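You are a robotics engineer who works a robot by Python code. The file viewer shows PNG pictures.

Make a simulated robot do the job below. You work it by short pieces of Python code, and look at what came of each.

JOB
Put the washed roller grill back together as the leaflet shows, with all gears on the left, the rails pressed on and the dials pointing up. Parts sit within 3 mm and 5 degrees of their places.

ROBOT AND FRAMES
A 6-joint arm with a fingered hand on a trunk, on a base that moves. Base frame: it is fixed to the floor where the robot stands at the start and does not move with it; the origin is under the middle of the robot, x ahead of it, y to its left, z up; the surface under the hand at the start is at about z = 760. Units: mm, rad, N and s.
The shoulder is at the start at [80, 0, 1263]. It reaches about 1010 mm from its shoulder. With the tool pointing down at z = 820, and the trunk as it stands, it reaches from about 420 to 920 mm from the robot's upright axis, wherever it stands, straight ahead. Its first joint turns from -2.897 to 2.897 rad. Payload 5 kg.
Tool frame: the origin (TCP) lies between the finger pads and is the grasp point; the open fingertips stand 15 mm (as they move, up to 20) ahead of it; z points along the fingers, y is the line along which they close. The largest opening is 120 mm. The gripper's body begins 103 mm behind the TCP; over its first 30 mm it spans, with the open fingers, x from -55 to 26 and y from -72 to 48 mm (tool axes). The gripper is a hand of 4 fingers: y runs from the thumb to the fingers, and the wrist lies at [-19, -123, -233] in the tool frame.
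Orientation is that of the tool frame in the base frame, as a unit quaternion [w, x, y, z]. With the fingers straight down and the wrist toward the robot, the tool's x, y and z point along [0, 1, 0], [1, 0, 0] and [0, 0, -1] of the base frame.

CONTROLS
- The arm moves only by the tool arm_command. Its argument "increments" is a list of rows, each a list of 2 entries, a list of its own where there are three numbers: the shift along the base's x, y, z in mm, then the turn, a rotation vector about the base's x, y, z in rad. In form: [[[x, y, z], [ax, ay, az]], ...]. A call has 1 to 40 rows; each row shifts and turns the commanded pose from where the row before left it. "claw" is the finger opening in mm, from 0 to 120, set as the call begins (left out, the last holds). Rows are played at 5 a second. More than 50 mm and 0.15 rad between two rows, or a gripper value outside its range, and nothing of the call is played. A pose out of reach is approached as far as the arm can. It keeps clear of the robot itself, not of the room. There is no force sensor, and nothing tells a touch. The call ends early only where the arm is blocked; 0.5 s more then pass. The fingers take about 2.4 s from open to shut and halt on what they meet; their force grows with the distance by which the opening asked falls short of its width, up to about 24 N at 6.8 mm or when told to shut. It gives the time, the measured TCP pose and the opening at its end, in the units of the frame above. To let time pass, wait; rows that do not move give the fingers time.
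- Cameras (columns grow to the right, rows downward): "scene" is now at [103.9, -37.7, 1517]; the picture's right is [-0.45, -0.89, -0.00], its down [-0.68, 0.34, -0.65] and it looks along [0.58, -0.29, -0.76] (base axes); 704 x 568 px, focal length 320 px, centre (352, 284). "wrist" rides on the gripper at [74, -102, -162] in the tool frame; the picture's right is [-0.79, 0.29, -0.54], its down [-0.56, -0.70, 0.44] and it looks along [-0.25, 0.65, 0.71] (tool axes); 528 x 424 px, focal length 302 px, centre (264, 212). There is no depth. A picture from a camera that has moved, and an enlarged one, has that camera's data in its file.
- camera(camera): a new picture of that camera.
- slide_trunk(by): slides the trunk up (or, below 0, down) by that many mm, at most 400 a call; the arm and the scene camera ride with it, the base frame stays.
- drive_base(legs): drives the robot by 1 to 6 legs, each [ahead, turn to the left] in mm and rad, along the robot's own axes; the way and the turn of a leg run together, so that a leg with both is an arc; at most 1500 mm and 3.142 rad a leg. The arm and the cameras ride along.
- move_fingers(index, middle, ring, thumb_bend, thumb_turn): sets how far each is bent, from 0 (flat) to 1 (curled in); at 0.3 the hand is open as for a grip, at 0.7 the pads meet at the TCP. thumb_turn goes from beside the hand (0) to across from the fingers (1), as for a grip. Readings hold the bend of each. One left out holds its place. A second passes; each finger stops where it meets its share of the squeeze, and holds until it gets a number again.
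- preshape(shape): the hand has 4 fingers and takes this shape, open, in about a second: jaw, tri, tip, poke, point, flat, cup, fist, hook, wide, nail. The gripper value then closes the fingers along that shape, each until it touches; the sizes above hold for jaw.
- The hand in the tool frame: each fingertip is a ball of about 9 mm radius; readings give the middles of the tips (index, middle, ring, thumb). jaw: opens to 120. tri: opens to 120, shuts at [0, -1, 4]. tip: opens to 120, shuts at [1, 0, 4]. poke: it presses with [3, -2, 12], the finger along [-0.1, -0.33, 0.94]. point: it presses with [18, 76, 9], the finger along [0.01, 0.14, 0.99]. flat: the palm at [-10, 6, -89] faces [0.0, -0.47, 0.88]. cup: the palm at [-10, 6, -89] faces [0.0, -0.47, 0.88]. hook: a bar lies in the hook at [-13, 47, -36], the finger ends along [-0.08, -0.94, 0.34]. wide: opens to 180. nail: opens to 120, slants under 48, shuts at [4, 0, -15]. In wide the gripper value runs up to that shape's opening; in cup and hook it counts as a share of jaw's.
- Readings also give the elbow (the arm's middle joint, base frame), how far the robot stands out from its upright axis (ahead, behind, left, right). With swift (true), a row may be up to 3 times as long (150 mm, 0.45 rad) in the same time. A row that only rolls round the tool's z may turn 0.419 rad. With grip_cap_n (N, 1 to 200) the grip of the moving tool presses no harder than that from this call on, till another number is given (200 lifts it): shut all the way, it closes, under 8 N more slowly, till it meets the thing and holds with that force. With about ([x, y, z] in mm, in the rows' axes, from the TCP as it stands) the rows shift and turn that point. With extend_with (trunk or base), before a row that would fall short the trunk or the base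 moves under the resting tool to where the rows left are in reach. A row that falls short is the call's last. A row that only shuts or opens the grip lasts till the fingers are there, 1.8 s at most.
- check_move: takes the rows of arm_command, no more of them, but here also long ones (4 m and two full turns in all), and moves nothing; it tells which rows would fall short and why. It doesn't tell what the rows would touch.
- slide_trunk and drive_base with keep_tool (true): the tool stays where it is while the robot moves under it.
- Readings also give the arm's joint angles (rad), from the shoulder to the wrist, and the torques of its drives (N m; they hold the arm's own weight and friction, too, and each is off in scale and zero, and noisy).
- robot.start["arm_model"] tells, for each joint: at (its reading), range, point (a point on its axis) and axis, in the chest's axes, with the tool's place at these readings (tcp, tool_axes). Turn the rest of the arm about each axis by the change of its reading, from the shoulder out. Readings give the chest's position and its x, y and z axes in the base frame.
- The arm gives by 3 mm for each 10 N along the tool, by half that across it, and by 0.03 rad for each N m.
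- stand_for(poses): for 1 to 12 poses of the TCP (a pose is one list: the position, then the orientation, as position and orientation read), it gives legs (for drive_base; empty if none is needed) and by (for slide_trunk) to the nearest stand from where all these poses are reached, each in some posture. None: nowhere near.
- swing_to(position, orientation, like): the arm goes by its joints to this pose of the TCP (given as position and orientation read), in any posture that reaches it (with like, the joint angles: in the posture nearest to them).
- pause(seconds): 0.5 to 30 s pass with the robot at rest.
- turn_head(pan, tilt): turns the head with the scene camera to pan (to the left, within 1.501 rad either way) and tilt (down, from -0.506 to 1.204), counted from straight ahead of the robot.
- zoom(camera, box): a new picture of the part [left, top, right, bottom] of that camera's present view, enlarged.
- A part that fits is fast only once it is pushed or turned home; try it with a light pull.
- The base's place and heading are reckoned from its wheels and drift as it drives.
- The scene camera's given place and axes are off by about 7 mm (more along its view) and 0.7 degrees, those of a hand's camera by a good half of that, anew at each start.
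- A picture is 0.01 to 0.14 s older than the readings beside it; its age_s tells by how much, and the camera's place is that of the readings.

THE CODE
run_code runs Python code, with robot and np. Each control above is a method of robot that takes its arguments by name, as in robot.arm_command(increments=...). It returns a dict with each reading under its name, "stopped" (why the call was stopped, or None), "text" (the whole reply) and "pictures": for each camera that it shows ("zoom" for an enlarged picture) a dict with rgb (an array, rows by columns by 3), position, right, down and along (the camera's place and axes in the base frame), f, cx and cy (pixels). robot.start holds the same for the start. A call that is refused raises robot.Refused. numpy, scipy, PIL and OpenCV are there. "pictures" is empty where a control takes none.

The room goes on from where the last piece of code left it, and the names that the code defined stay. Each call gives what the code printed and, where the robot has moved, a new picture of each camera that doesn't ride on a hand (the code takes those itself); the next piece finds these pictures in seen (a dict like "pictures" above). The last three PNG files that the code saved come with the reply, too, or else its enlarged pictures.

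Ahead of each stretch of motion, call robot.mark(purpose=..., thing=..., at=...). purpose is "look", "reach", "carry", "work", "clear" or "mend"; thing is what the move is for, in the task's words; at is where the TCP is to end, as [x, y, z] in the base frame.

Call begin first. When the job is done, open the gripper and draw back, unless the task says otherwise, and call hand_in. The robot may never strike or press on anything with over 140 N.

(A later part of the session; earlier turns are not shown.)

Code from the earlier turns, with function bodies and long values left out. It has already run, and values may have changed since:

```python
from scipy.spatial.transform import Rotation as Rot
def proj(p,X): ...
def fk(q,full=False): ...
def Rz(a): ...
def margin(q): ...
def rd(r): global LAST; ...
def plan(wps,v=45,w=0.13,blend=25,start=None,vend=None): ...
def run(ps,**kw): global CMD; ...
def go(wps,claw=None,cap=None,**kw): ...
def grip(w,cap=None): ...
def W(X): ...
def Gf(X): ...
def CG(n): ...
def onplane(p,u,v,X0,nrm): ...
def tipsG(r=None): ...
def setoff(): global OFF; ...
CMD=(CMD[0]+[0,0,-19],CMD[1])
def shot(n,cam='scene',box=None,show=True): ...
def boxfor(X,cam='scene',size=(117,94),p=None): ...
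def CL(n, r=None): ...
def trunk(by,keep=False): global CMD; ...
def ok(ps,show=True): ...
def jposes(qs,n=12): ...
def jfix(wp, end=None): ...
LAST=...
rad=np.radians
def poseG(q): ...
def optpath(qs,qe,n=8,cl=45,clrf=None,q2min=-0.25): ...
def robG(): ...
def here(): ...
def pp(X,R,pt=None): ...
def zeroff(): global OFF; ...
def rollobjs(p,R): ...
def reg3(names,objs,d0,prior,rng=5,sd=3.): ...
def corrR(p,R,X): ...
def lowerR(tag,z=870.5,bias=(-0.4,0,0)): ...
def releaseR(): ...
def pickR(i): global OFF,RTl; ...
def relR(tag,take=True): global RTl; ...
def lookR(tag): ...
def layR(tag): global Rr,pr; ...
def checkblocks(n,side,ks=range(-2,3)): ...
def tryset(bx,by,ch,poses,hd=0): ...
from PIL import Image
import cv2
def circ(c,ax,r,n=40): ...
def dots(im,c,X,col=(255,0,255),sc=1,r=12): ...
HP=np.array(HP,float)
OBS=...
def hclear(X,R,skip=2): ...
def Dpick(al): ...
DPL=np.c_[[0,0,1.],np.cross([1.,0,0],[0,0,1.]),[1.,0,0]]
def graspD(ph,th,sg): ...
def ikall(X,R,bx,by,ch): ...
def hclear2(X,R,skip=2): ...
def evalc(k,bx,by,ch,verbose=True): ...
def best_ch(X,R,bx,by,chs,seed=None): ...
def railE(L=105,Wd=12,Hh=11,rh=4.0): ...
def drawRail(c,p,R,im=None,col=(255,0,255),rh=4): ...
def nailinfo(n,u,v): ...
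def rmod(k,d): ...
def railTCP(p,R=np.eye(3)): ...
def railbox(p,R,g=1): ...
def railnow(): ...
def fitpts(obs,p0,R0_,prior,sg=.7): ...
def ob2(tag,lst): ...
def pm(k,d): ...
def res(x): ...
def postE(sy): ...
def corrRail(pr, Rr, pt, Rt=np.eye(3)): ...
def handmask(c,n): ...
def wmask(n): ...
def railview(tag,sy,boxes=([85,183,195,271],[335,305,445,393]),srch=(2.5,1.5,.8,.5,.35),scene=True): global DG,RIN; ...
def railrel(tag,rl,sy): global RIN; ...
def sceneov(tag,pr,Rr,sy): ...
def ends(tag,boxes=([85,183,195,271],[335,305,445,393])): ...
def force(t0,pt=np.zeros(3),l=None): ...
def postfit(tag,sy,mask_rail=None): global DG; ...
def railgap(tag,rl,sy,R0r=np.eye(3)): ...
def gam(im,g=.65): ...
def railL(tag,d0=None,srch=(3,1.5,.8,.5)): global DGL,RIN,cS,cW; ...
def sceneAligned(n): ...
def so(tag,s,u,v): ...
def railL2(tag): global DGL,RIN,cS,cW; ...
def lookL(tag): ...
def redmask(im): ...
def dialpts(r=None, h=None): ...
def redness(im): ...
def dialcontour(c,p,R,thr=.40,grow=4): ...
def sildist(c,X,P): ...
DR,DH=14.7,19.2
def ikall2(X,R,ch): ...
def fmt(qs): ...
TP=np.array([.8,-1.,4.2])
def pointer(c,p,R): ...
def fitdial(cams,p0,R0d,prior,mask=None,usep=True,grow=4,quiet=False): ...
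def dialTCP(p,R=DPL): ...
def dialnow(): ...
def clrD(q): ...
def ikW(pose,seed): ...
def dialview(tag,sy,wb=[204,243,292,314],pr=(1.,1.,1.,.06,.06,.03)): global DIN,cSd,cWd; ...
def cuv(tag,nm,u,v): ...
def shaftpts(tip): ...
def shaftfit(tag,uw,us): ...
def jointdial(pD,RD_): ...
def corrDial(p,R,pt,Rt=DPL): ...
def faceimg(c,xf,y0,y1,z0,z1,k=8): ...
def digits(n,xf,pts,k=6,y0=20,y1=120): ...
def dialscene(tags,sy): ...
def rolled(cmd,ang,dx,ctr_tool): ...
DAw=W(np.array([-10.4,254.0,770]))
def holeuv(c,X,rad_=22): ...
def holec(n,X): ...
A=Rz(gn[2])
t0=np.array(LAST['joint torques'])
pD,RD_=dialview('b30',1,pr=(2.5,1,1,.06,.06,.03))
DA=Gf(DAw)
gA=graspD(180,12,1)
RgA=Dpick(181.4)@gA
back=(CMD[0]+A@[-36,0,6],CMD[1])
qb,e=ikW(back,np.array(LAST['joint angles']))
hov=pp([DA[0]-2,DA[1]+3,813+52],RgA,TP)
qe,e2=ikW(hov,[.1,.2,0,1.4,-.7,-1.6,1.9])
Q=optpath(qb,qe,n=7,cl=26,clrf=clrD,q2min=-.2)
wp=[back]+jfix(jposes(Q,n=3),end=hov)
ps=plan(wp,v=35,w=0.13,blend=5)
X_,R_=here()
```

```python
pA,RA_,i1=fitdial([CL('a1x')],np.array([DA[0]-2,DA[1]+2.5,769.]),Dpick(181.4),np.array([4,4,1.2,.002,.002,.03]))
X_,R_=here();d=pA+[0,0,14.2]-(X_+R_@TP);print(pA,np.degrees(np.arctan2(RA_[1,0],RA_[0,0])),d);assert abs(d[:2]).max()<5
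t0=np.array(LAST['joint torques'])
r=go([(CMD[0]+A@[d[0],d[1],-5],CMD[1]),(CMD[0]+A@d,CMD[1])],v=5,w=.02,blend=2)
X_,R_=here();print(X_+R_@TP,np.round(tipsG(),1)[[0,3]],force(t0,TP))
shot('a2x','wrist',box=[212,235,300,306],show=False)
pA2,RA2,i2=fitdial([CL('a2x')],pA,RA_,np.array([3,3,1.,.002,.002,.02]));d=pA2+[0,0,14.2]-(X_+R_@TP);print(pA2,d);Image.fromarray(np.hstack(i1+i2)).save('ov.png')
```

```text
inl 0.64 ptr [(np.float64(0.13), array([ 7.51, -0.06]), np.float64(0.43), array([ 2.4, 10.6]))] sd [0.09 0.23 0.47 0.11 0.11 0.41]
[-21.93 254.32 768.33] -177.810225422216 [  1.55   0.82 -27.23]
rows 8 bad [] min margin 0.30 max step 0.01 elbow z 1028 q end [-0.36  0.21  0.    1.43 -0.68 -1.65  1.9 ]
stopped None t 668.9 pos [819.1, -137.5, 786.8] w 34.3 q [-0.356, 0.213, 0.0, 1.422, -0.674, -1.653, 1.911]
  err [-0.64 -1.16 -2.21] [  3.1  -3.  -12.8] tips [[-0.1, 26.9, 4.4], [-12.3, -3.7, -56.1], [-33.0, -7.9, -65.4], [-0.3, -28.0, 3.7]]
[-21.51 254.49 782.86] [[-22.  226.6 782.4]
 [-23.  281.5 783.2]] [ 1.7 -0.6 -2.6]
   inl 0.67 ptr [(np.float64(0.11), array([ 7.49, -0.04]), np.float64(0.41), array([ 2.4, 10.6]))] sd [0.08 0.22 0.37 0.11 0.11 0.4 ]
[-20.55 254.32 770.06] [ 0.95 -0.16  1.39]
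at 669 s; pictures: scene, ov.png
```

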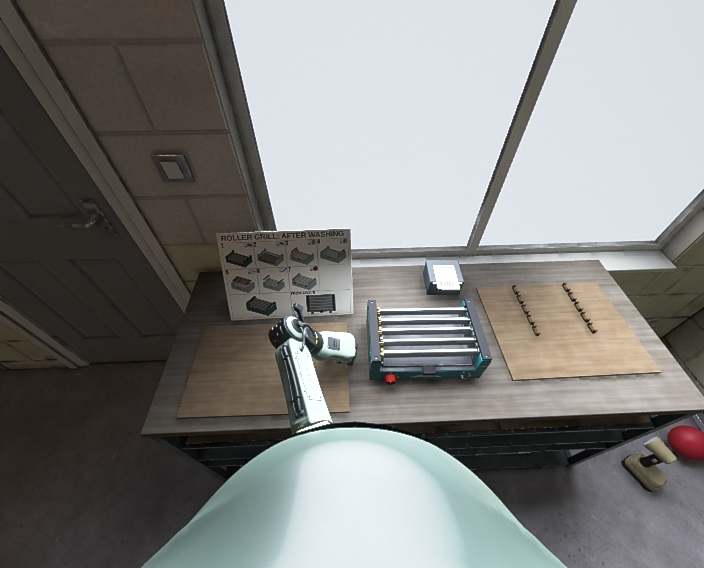

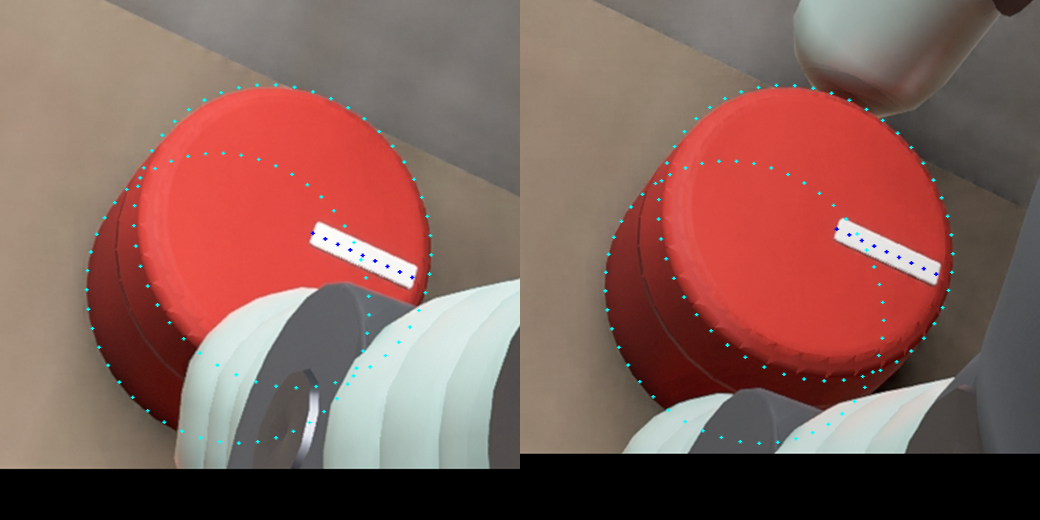

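```python
r=grip(0,14)
robot.mark(purpose='carry',thing='dial',at=W([-119,-104.8,793.2]).tolist())
assert 20<LAST['width']<31
r=go([(CMD[0]+[0,0,30],CMD[1])],v=9,w=.02)
shot('a3x','wrist',box=[212,235,300,306],show=False);X_,R_=here()
pD,RD_,i2=fitdial([CL('a3x')],X_+R_@TP-[0,0,13.8],RA2,np.array([1.5,1.5,2,.08,.08,.05]))
DIN=(R_.T@(pD-X_),R_.T@RD_);print(DIN[0],np.round(np.degrees(Rot.from_matrix(RD_@RA2.T).as_rotvec()),1));Image.fromarray(np.hstack(i2)).save('ov.png')
cp=np.array(LAST['chest position']);cR=np.array(LAST['chest axes']).T;zeroff()
OBS2=OBS+[((-124,90,778),(-104,120,808))];HP2=np.r_[HP,[[0,0,9,18]]]
hov=dialTCP([-114-3-33,-104.8+2.5,793.2+8]);qe,e=ikW(hov,[1.2,.4,0,.7,1.3,-1.8,2.7]);print(qe,e,margin(qe),clrD(qe).min())
for xx in(-130,-117,-105):
    q_,e=ikW(dialTCP([xx,-103.8,792.2]),qe);print(xx,q_,round(margin(q_),2),np.round(clrD(q_)))
Q=optpath(np.array(LAST['joint angles']),qe,n=9,cl=28,clrf=clrD,q2min=-.2)
for q in Q: print(np.round(q,2),np.round(poseG(q)[0]),round(clrD(q).min()),np.round(Gf(cp+cR@fk(q,True)[2][3])),np.round(Gf(cp+cR@fk(q,True)[2][5])))
```

```text
stopped None t 670.2 pos [818.9, -137.4, 786.9] w 25.3 q [-0.356, 0.213, 0.0, 1.422, -0.674, -1.653, 1.911]
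  err [-0.84 -1.06 -2.11] [  3.1  -3.  -12.8] tips [[2.8, 20.0, 4.5], [-11.2, -4.0, -63.0], [-33.3, -8.3, -72.4], [0.6, -22.8, 3.2]]
rows 6 bad [] min margin 0.29 max step 0.02 elbow z 1028 q end [-0.36  0.21  0.    1.51 -0.68 -1.72  1.84]
stopped None t 671.7 pos [818.5, -138.1, 817.1] w 24.5 q [-0.354, 0.213, 0.0, 1.513, -0.681, -1.724, 1.85]
  err [-1.24 -1.76 -1.91] [  3.1  -3.  -12.8] tips [[0.8, 20.0, 4.2], [-10.8, -1.9, -69.2], [-32.6, -5.6, -78.2], [-0.1, -21.9, 3.8]]
   inl 0.7 ptr [(np.float64(0.08), array([ 7.49, -0.01]), np.float64(0.14), array([ 2.4, 10.6]))] sd [0.1  0.31 0.54 0.64 0.52 0.48]
[-0.13 -0.55 17.7 ] [ 1.7 -0.5  0.7]
[ 1.24  0.42  0.    0.66  1.26 -1.83  2.73] 6.123670033672019e-08 0.174997893059454 21.12534200723053
-130 [ 1.2   0.5   0.    0.48  1.26 -1.77  2.64] 0.24 [ 21.  21.  24.  23.  25.  28.  46.  70.  56.  40.  77.  98.  81. 102.  31.  65.  35.  69.  77. 113.  70.  12.]
-117 [ 1.18  0.53  0.    0.41  1.27 -1.74  2.62] 0.27 [ 18.  18.  24.  23.  25.  28.  46.  62.  43.  40.  76.  92.  79.  96.  25.  55.  29.  59.  68. 102.  57.   4.]
-105 [ 1.16  0.59  0.    0.3   1.28 -1.71  2.57] 0.26 [ 6.  6. 24. 23. 25. 28. 46. 51. 31. 38. 76. 88. 79. 92. 23. 46. 27. 50. 60. 92. 45. -8.]
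[-0.35  0.21  0.    1.51 -0.68 -1.72  1.85] [-24. 252. 819.] 17 [-416.  263. 1028.] [ -93.  374. 1043.]
[-0.18  0.18  0.    1.72 -0.19 -1.81  1.95] [-33. 285. 841.] 30 [-423.  240. 1025.] [ -93.  293. 1098.]
[ 0.03  0.13  0.    1.84  0.29 -1.87  2.05] [-54. 299. 878.] 28 [-443.  218. 1019.] [-115.  202. 1116.]
[ 0.36  0.02  0.    1.8   0.69 -1.88  2.16] [-105.  247.  867.] 41 [-492.  206. 1012.] [-177.   78. 1057.]
[ 0.7  -0.08  0.    1.65  1.01 -1.89  2.27] [-150.  193.  851.] 28 [-527.  218. 1009.] [-273.   -8.  972.]
[ 0.97 -0.08  0.    1.43  1.26 -1.89  2.38] [-171.  132.  840.] 31 [-531.  219. 1009.] [-353.  -51.  896.]
[ 1.13 -0.02  0.    1.19  1.41 -1.89  2.47] [-183.   74.  827.] 33 [-522.  197. 1010.] [-401.  -74.  840.]
[ 1.21  0.08  0.    0.97  1.48 -1.89  2.55] [-186.   23.  816.] 33 [-510.  157. 1015.] [-418. -103.  812.]
[ 1.24  0.2   0.    0.81  1.46 -1.88  2.61] [-181.  -22.  812.] 31 [-497.  111. 1026.] [-416. -143.  813.]
[ 1.24  0.31  0.    0.72  1.38 -1.87  2.67] [-173.  -64.  810.] 28 [-485.   69. 1042.] [-404. -191.  834.]
[ 1.24  0.42  0.    0.66  1.26 -1.83  2.73] [-168. -103.  804.] 21 [-473.   33. 1061.] [-389. -234.  864.]
at 672 s; pictures: scene, ov.png
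```

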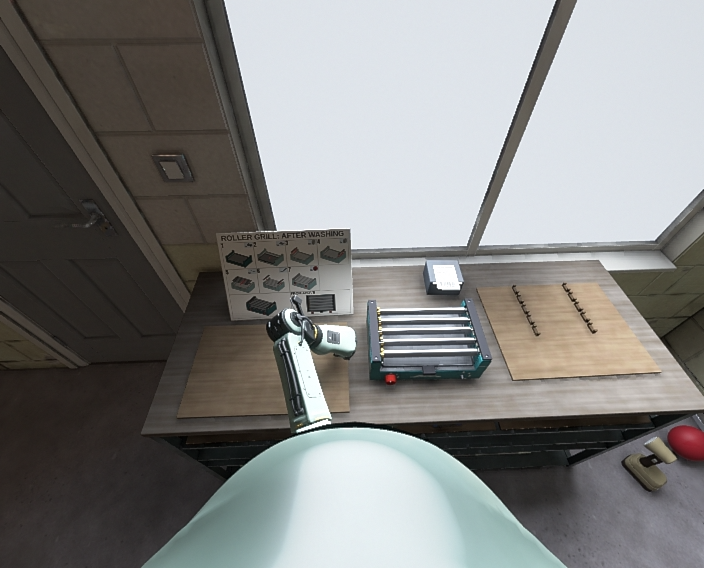

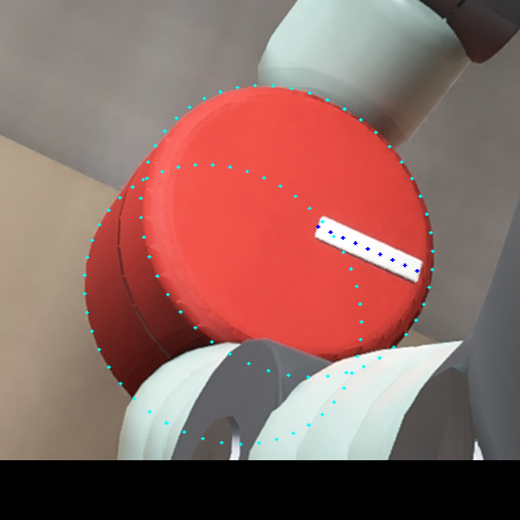

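```python
wp=jfix(jposes(Q,n=3),end=hov)
ps=plan(wp,v=35,w=0.13,blend=5);assert ok(ps);print(len(ps))
r=run(ps)
pD,RD_=dialview('a4',-1,pr=(1.,1.,1.,.06,.06,.05));shot('a4f','wrist',box=[140,225,316,366],show=False);shot('a4w','wrist')
```

```text
rows 32 bad [] min margin 0.12 max step 0.13 elbow z 1009 q end [ 1.24  0.42  0.    0.66  1.26 -1.83  2.73]
every row is in reach
32
stopped None t 678.4 pos [552.4, -418.8, 803.0] w 24.1 q [1.246, 0.435, 0.0, 0.613, 1.257, -1.834, 2.714]
  err [-2.38 -2.27 -0.92] [11.1 -2.8  1.2] tips [[0.8, 20.0, 4.2], [-11.1, -3.3, -70.1], [-32.6, -5.6, -78.2], [-0.1, -21.9, 3.8]]
   inl 0.63 ptr [(np.float64(0.26), array([ 7.51, -0.01]), np.float64(0.29), array([ 2.7, 10.8]))] sd [0.53 0.34 0.12 0.49 0.59 0.61]
   inl 0.46 ptr [None] sd [0.1  0.13 0.1  1.13 0.43 0.67]
   scene-wrist [ 0.   0.7 -0. ] rot [ 2.  -0.6 -0.3]
dial [-150.19 -105.81  797.62] rot [ 2.1 -1.1 -2.7] DIN [ 1.48 -0.88 19.42]
at 678 s; pictures: scene, ov2.png, ov.png, a4w.png
```

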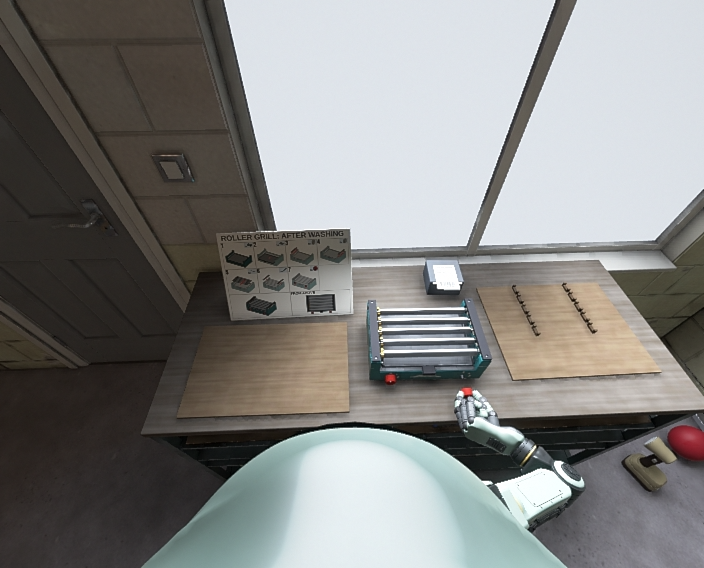

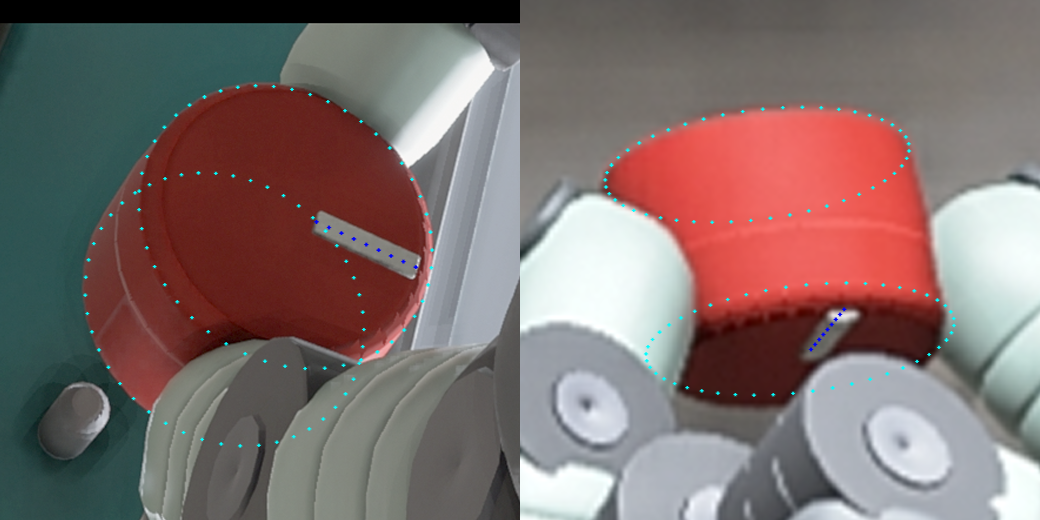

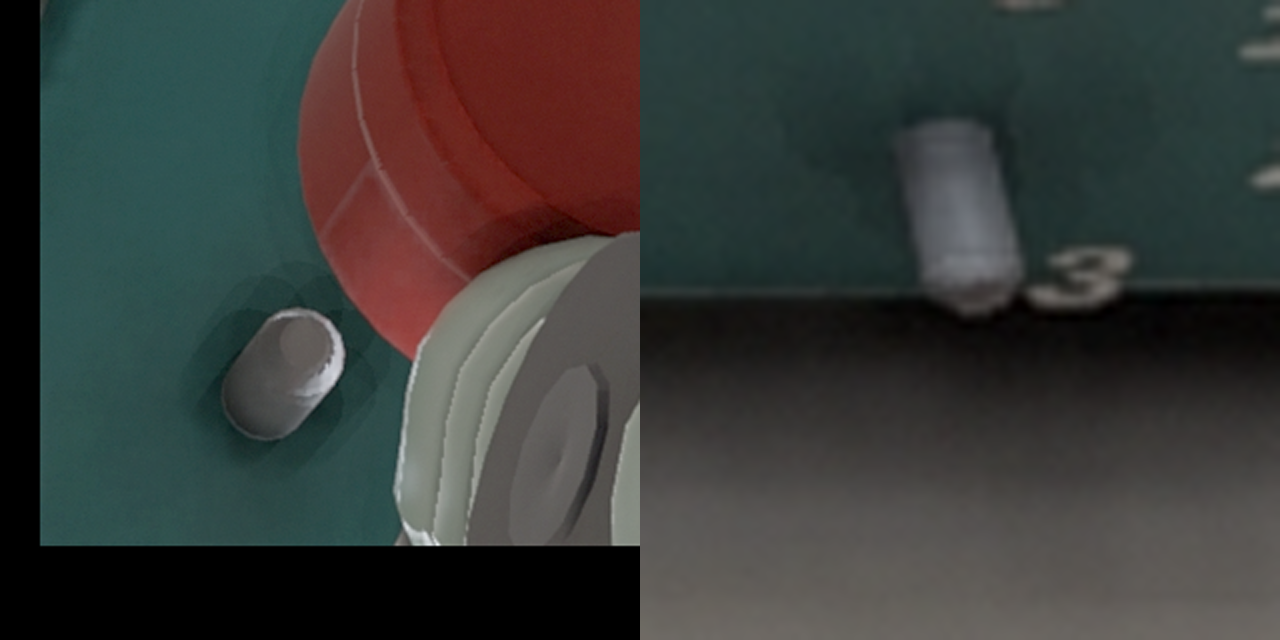

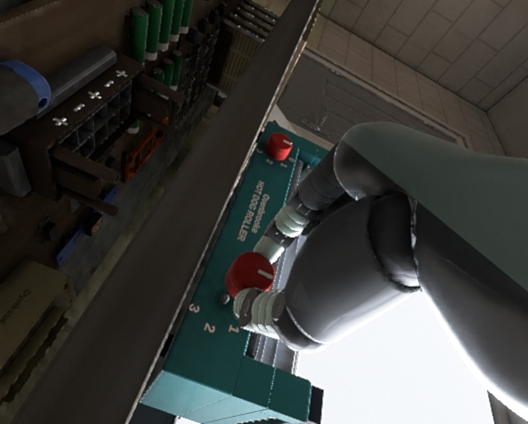

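```python
pJ,RJ,sh=jointdial(pD,RD_)
cSd['cx']+=sh[0];cSd['cy']+=sh[1]
tip=shaftfit('a4',(306.5,343),(977,297))
for xf in(-118.2,-117,-116): print(xf,np.round(onplane(cWd,*(np.array(cuv('a4','w',306.5,343))-.5),np.array([xf,0,0]),np.array([1.,0,0])),2))
f=faceimg(CL('a4f'),tip[0]+10.2,-170,40,760,830,5);Image.fromarray(f).save('ov3.png')
im=cv2.resize(gam(cSd['rgb']),None,fx=6,fy=6,interpolation=cv2.INTER_CUBIC);dots(im,cSd,dialpts()[:96]@RJ.T+pJ,(0,255,255),sc=6,r=18);u,v=(proj(cSd,pJ)*6).astype(int);Image.fromarray(im[v-200:v+400,u-300:u+350]).save('ov2.png')
```

```text
joint [-149.78 -105.54  797.58] [ 2.3 -0.7 -2.7] [1.19 0.81]
tip [-114.76 -104.53  792.95] [0.03 0.03]
-118.2 [-118.2  -106.16  792.44]
-117 [-117.   -105.6   792.62]
-116 [-116.   -105.14  792.77]
at 678 s; pictures: ov.png, ov3.png, ov2.png
```

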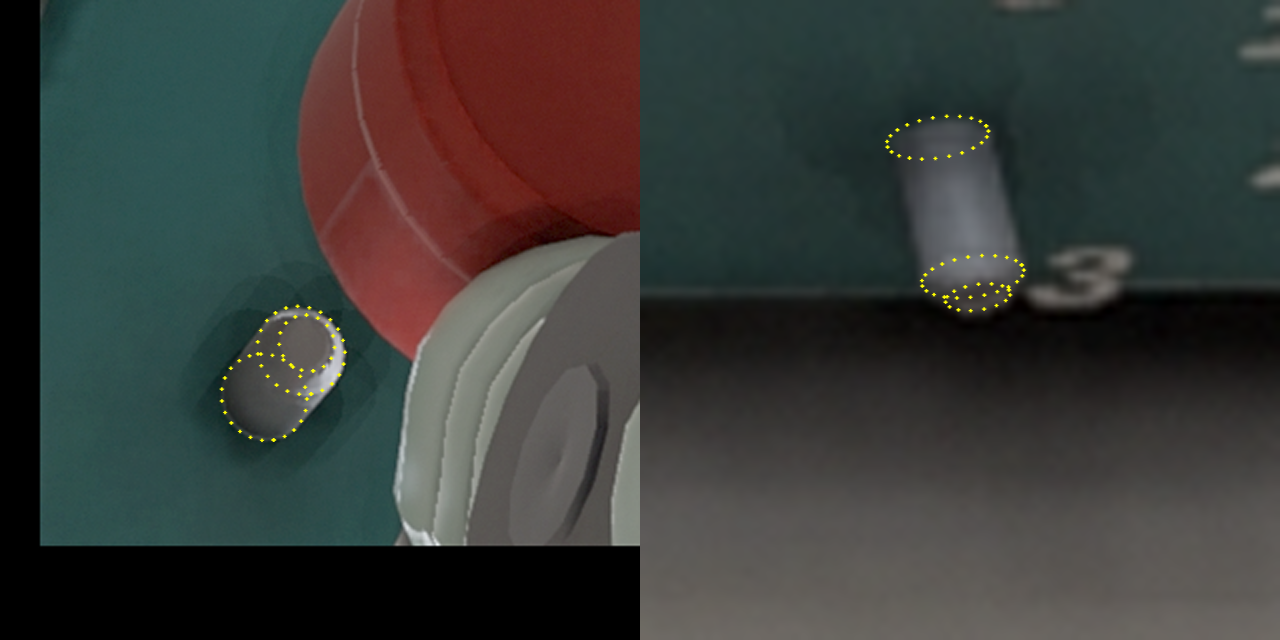

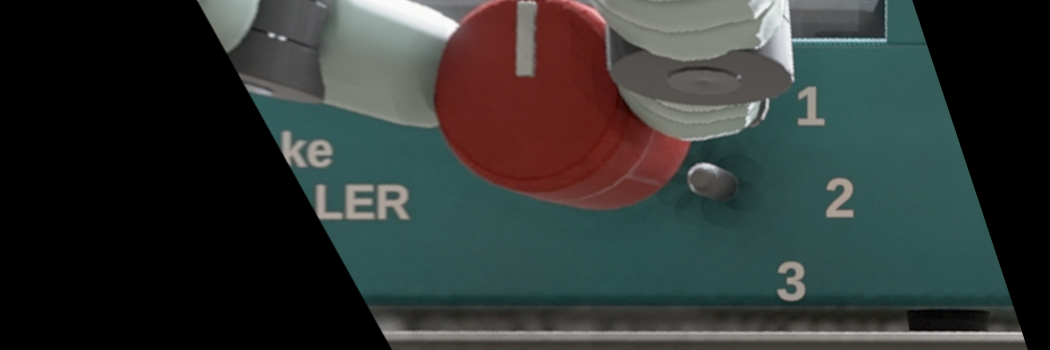

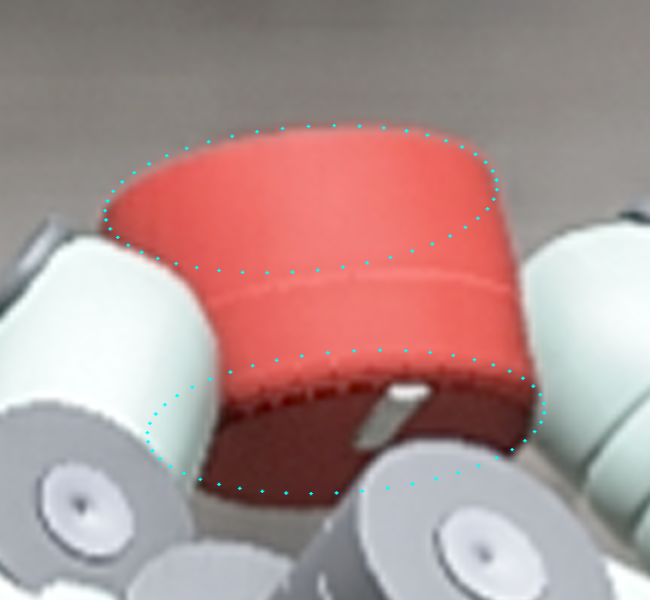

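```python
TIP=tip.copy();RJ=Rz(rad(.7))@RJ;X_,R_=here();DIN=(R_.T@(pJ-X_),R_.T@RJ)
for dx in(-5,10,15):
    q_,e=ikW(corrDial(pJ,RJ,TIP+[dx,0,0]),np.array(LAST['joint angles']));print(dx,q_,e)
w=[corrDial(pJ,RJ,TIP+[-16,0,0]),corrDial(pJ,RJ,TIP+[-6.5,0,0])]
assert ok(plan(w+[corrDial(pJ,RJ,TIP+[14,0,0])],v=6,w=.02,blend=4))
r=go(w,v=6,w=.02,blend=4)
pD,RD_=dialview('a5',-1);shot('a5f','wrist',box=[140,225,316,366],show=False);print(pD-TIP)
pts=[(-118.3,773.7,5,5),(-128,790.3,5,5),(-36,789.5,7.5,5)];pts=[(a,b,int(c_),int(d_)) for a,b,c_,d_ in pts];fs=[]
for n in('a4f','a5f'):
    o,f=digits(n,TIP[0]+10.2,pts,k=4,y0=-170,y1=20);print(n,np.round(o,2).tolist());fs.append(f)
Image.fromarray(np.hstack(fs)).save('ov3.png');dialscene(['a4s','a5s'],-1)
```

```text
-5 [ 1.18  0.49  0.    0.54  1.24 -1.77  2.67] 4.6768936576771043e-07
10 [ 1.15  0.52  0.    0.47  1.25 -1.74  2.64] 7.531930775981e-06
15 [ 1.14  0.54  0.    0.45  1.25 -1.73  2.63] 2.1963255060816264e-07
rows 11 bad [] min margin 0.18 max step 0.04 elbow z 1062 q end [ 1.14  0.53  0.    0.45  1.25 -1.73  2.64]
every row is in reach
rows 7 bad [] min margin 0.18 max step 0.04 elbow z 1062 q end [ 1.18  0.48  0.    0.55  1.24 -1.78  2.67]
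stopped None t 680.1 pos [580.8, -429.3, 798.9] w 24.1 q [1.182, 0.513, 0.0, 0.482, 1.237, -1.772, 2.641]
  err [-0.8  -2.86 -0.61] [11.8 -6.  -0.2] tips [[0.8, 20.0, 4.2], [-11.1, -3.3, -70.1], [-32.6, -5.6, -78.2], [-0.1, -21.9, 3.8]]
   inl 0.72 ptr [(np.float64(0.27), array([ 7.48, -0.01]), np.float64(0.03), array([ 2.7, 10.7]))] sd [0.44 0.3  0.12 0.48 0.56 0.57]
   inl 0.3 ptr [None] sd [0.17 0.17 0.1  1.14 0.7  0.83]
   scene-wrist [ 0.7 -1.   0. ] rot [ 0.3 -1.1 -1.5]
dial [-120.15 -104.99  793.33] rot [ 0.3 -0.7 -1. ] DIN [ 1.55 -1.07 19.23]
[-5.39 -0.46  0.38]
a4f [[-118.5, 773.83, 374.0], [-127.95, 790.28, 399.0], [-35.03, 789.76, 900.0]]
a5f [[-117.42, 774.03, 376.0], [-126.87, 790.45, 376.0], [-38.21, 790.75, 320.0]]
at 680 s; pictures: scene, ov2.png, ov3.png, ov.png
```

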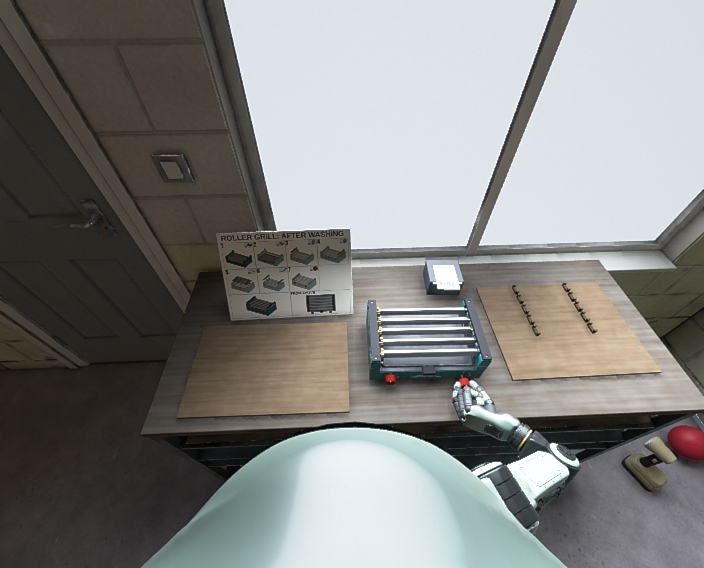

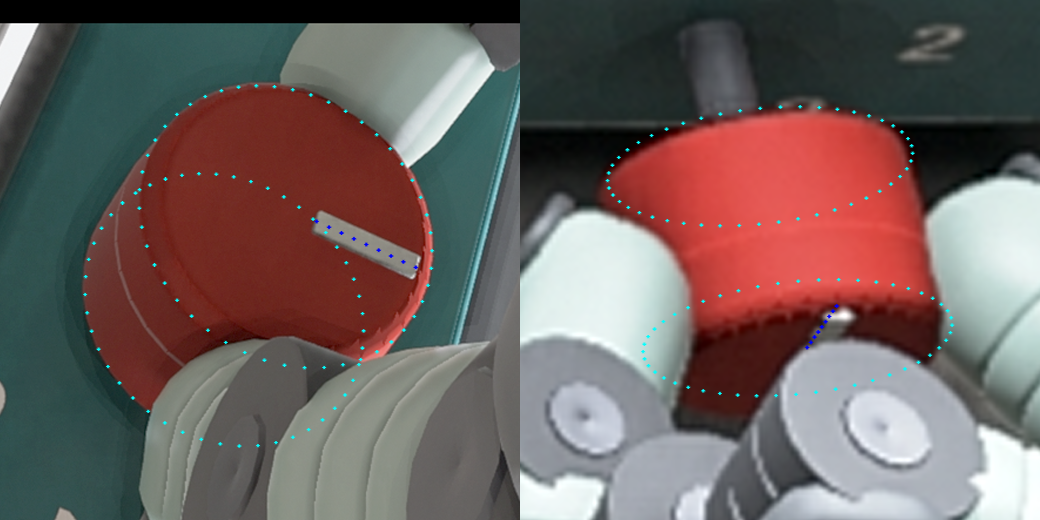

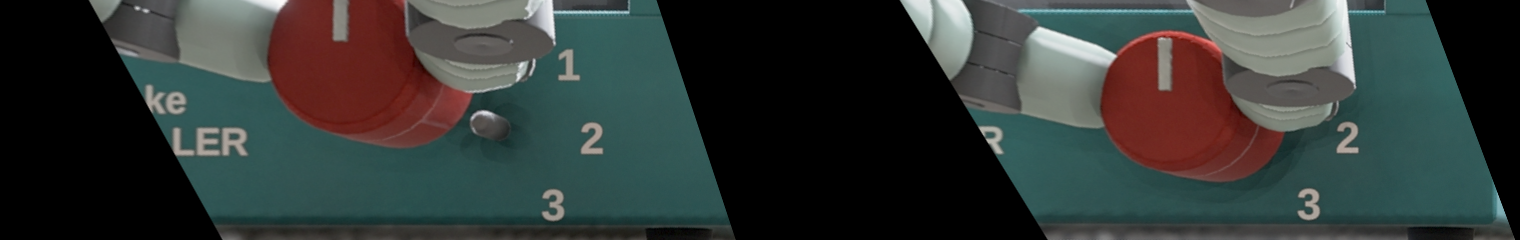

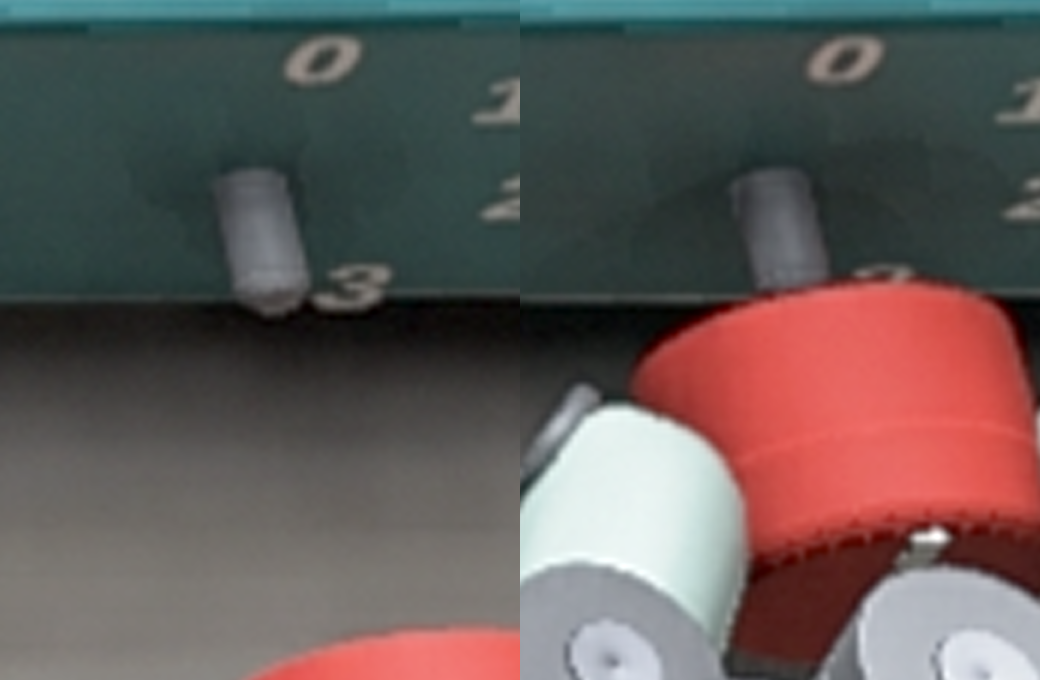

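```python
robot.mark(purpose='work',thing='dial',at=W([-119,-104.8,793.2]).tolist())
Rj=Rz(rad(.5))@RD_
r=go([corrDial(pD,Rj,pD+[3.0,1.2,-.1])],v=1.5,w=.012)
pD,RD_=dialview('a6',-1);shot('a6f','wrist',box=[140,225,316,366],show=False)
def offsetA(tag):
    o0,_=digits('a4f',TIP[0]+10.2,pts[:2],k=4,y0=-170,y1=20);o,f=digits(tag+'f',TIP[0]+10.2,pts[:2],k=4,y0=-170,y1=20);d=(o-o0)
    print('digits shift',np.round(d,2).tolist());d=d[np.argmin(abs(d[:,2]))];off=pD+[.4,.27,0]-TIP-[0,d[0],d[1]];print('dial - tip',np.round(off,2));return off
off=offsetA('a6');dialscene(['a4s','a5s','a6s'],-1)
```

```text
rows 5 bad [] min margin 0.23 max step 0.07 elbow z 1075 q end [ 1.17  0.48  0.    0.56  1.23 -1.77  2.68]
stopped None t 681.4 pos [584.2, -430.6, 798.7] w 24.1 q [1.173, 0.503, 0.0, 0.513, 1.23, -1.77, 2.658]
  err [-0.65 -4.03 -0.93] [ 6.7 -6.5  0.2] tips [[0.8, 20.0, 4.2], [-11.1, -3.3, -70.1], [-32.6, -5.6, -78.2], [-0.1, -21.9, 3.8]]
   inl 0.74 ptr [(np.float64(0.27), array([ 7.49, -0.  ]), np.float64(0.03), array([ 2.7, 10.7]))] sd [0.47 0.33 0.12 0.48 0.59 0.58]
   inl 0.33 ptr [None] sd [0.15 0.18 0.1  1.13 0.64 0.72]
   scene-wrist [0.2 1.9 0. ] rot [-0.3 -0.3  2.9]
dial [-116.73 -104.99  793.01] rot [-0.2 -0.5 -0.5] DIN [ 1.54 -1.21 19.05]
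digits shift [[-0.33, -0.08, -16.0], [-0.25, -0.08, -48.0]]
dial - tip [-1.57  0.14  0.14]
at 681 s; pictures: scene, ov2.png, ov.png
```

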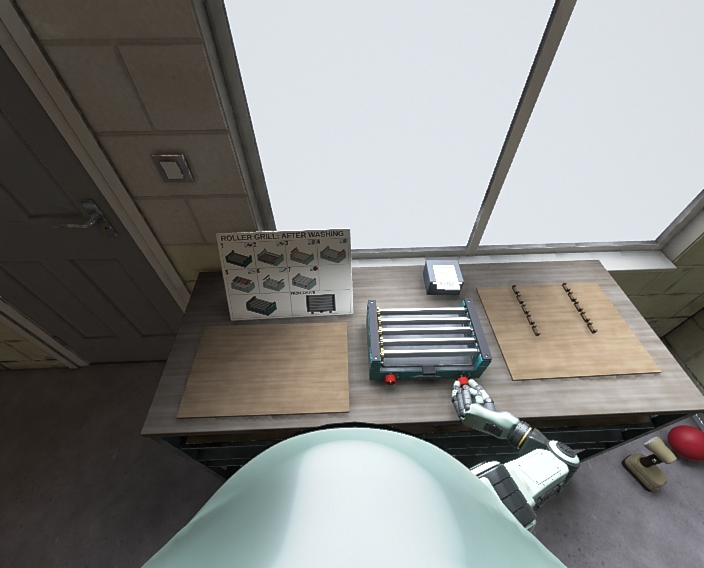

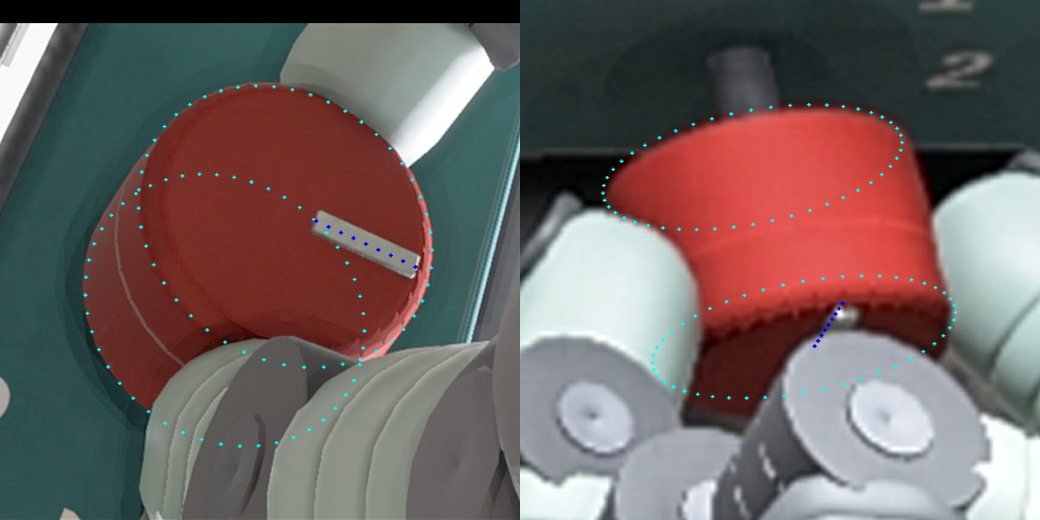

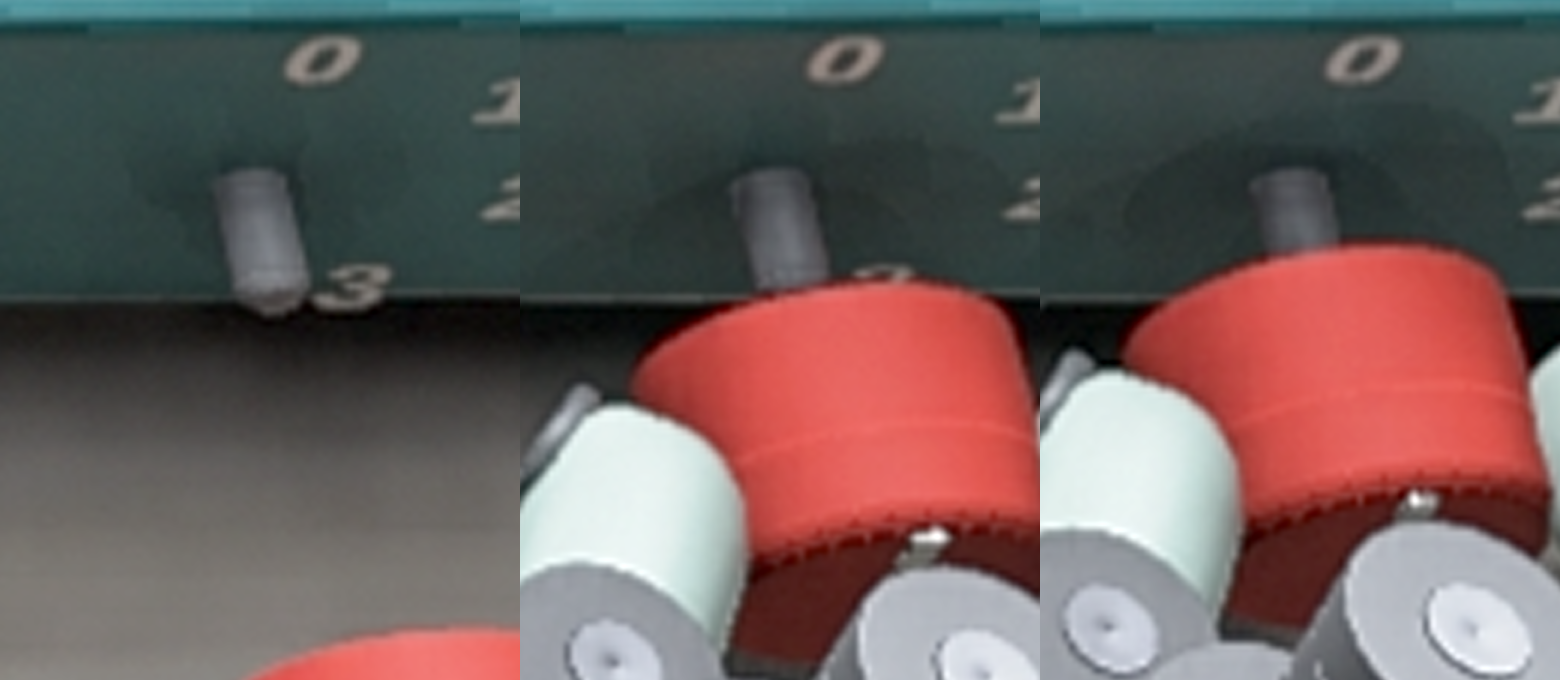

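```python
t0=np.array(LAST['joint torques'])
r=go([(CMD[0]+A@[11.0,0,0],CMD[1])],v=2,w=.012)
print(force(t0,TP))
pD,RD_=dialview('a7',-1);print(pD-TIP);dialscene(['a4s','a6s','a7s'],-1)
```

```text
rows 8 bad [] min margin 0.23 max step 0.05 elbow z 1075 q end [ 1.15  0.51  0.    0.52  1.24 -1.75  2.67]
stopped None t 683.3 pos [593.3, -433.3, 798.9] w 24.1 q [1.152, 0.534, 0.0, 0.456, 1.239, -1.745, 2.639]
  err [-1.79 -2.72 -0.73] [ 3.4 -7.3 -2.5] tips [[1.1, 19.2, 5.8], [-11.1, -3.3, -70.1], [-32.6, -5.6, -78.2], [-0.1, -21.9, 3.8]]
[-1.3 -0.3  0. ]
   inl 0.73 ptr [(np.float64(0.28), array([ 7.47, -0.  ]), np.float64(0.07), array([ 2.7, 10.7]))] sd [0.46 0.32 0.11 0.48 0.56 0.59]
   inl 0.39 ptr [None] sd [0.24 0.16 0.1  1.14 0.93 0.82]
   scene-wrist [ 1.7  0.1 -0. ] rot [-0.3  0.8  0.4]
dial [-107.53 -104.58  792.94] rot [-0.3 -0.1 -1. ] DIN [ 1.9  -1.52 18.83]
[ 7.23 -0.05 -0.01]
at 683 s; pictures: scene, ov2.png, ov.png
```

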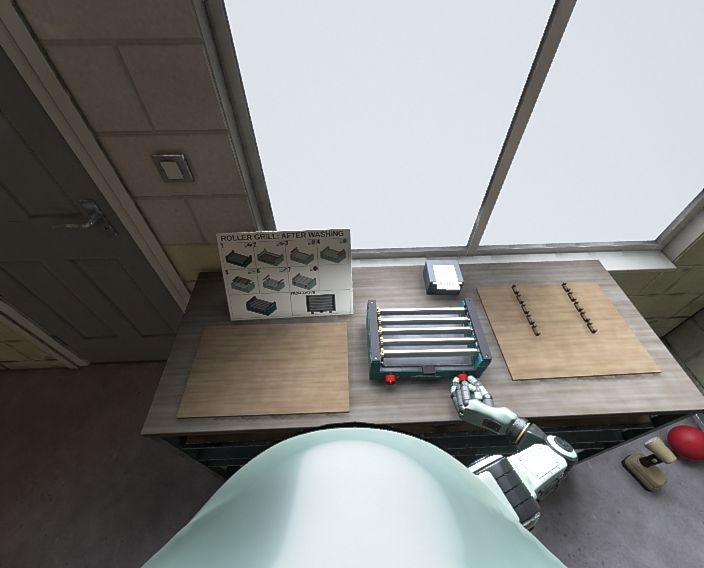

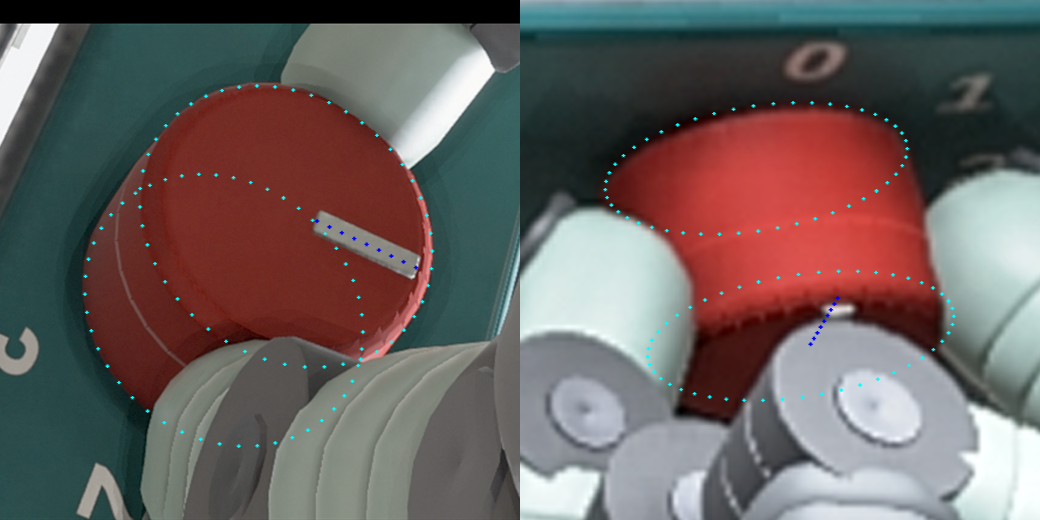

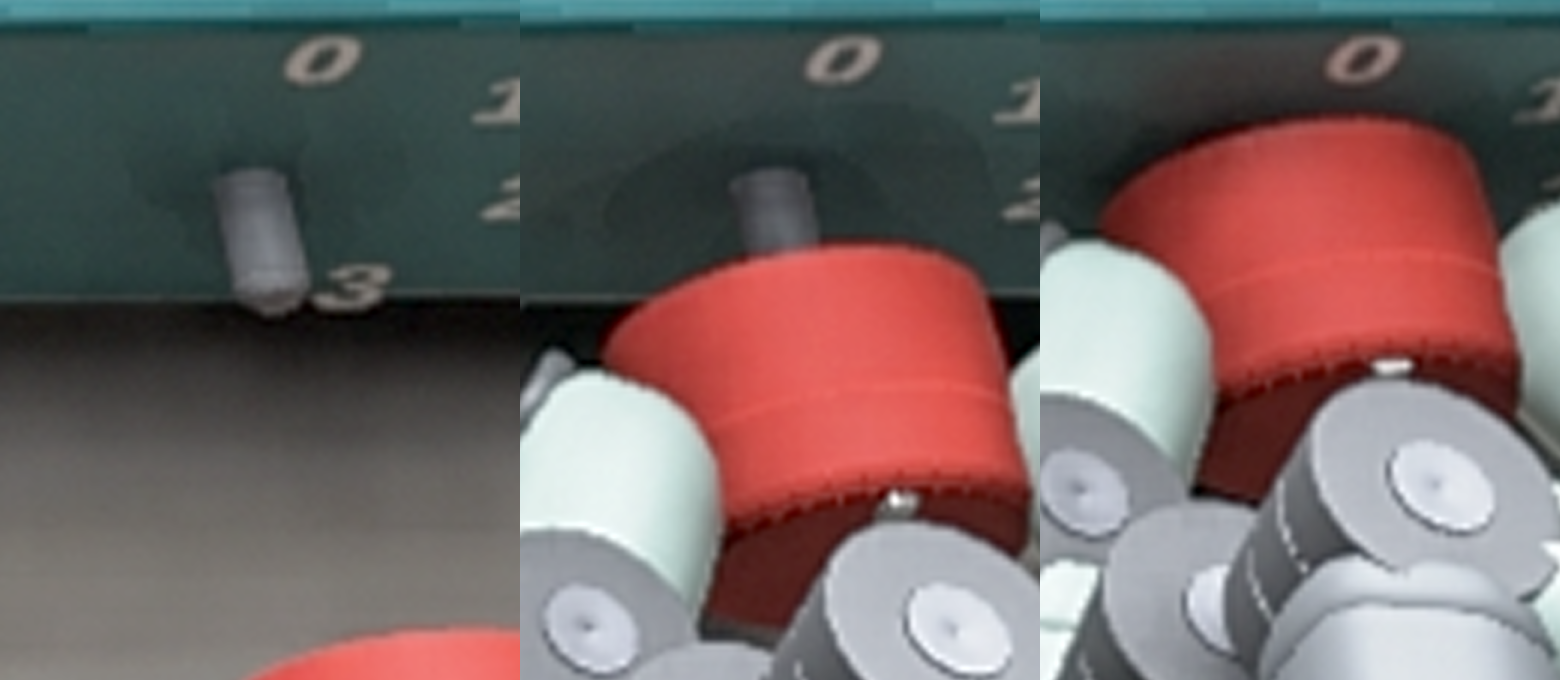

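```python
robot.mark(purpose='clear',thing='dial',at=(CMD[0]+A@[-30,0,0]).tolist())
r=grip(35)
pD,RD_=dialview('a8',-1);roll=np.degrees(Rot.from_matrix(RD_@DPL.T).as_rotvec())[0];dialscene(['a7s','a8s'],-1)
assert abs(roll)<2.5
FC=pD+[-DH,0.3,0];setoff();X_,R_=here();Rpd=R_.copy();POSE_PINCH=(CMD[0].copy(),CMD[1].copy())
PKc=np.array([4.4,-3.5,11.])
r=go([(CMD[0]+A@[-22,0,0],CMD[1]),pp(FC+[-18,0,0],Rpd,PKc)],v=9,w=.02,blend=3)
r=robot.preshape(shape='poke');rd(r);r=robot.pause(seconds=1.0);rd(r);print(r['fingertips'],np.round(tipsG()[0],1),FC)
shot('a9s',box=boxfor([-125,-105,795]),show=False)
c=CG('a9s');im=cv2.resize(gam(c['rgb']),None,fx=3,fy=3,interpolation=cv2.INTER_CUBIC);dots(im,c,tipsG()+[1.5,0,0],(0,0,255),sc=3,r=60);dots(im,c,[FC+[1.5,0,0]],(0,255,0),sc=3,r=60)
Image.fromarray(im[650:1450,700:1500]).save('ov3.png')
```

```text
stopped None t 684.8 pos [593.3, -433.4, 798.7] w 34.4 q [1.152, 0.536, 0.0, 0.452, 1.237, -1.745, 2.637]
  err [-1.79 -2.82 -0.93] [ 5.1 -6.3 -1. ] tips [[1.5, 26.1, 4.8], [-11.0, -4.9, -60.0], [-32.7, -6.3, -70.1], [0.2, -28.0, 3.5]]
   inl 0.65 ptr [(np.float64(0.27), array([ 7.48, -0.01]), np.float64(0.2), array([ 2.7, 10.8]))] sd [0.4  0.27 0.11 0.48 0.43 0.57]
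   inl 0.5 ptr [None] sd [0.2  0.15 0.1  1.13 0.79 0.72]
   scene-wrist [2.4 0.2 0. ] rot [ 1.1 -0.5 -0.9]
dial [-108.38 -104.96  792.41] rot [ 0.9 -1.1 -2.7] DIN [ 2.38 -1.78 18.02]
rows 6 bad [] min margin 0.19 max step 0.08 elbow z 1065 q end [ 1.2   0.43  0.    0.65  1.22 -1.81  2.71]
stopped None t 686.5 pos [565.9, -420.2, 798.4] w 34.4 q [1.21, 0.449, 0.0, 0.614, 1.22, -1.815, 2.693]
  err [-2.14 -2.93 -1.66] [ 5.7 -4.8  1.6] tips [[0.2, 25.8, 4.9], [-11.8, -4.9, -56.5], [-33.5, -8.0, -64.9], [0.2, -28.0, 3.5]]
stopped None t 688.1 pos [566.1, -419.8, 797.9] w 0.0 q [1.208, 0.452, 0.0, 0.611, 1.216, -1.817, 2.7]
stopped None t 689.1 pos [565.8, -418.9, 798.1] w 0.0 q [1.21, 0.452, 0.0, 0.611, 1.216, -1.817, 2.695]
[[4.2, 0.6, 4.2], [-12.9, -4.2, -55.2], [-32.5, -8.5, -64.8], [8.1, -3.6, -47.5]] [-153.3 -100.1  793.1] [-127.58 -104.66  792.41]
at 689 s; pictures: scene, ov2.png, ov.png, ov3.png
```

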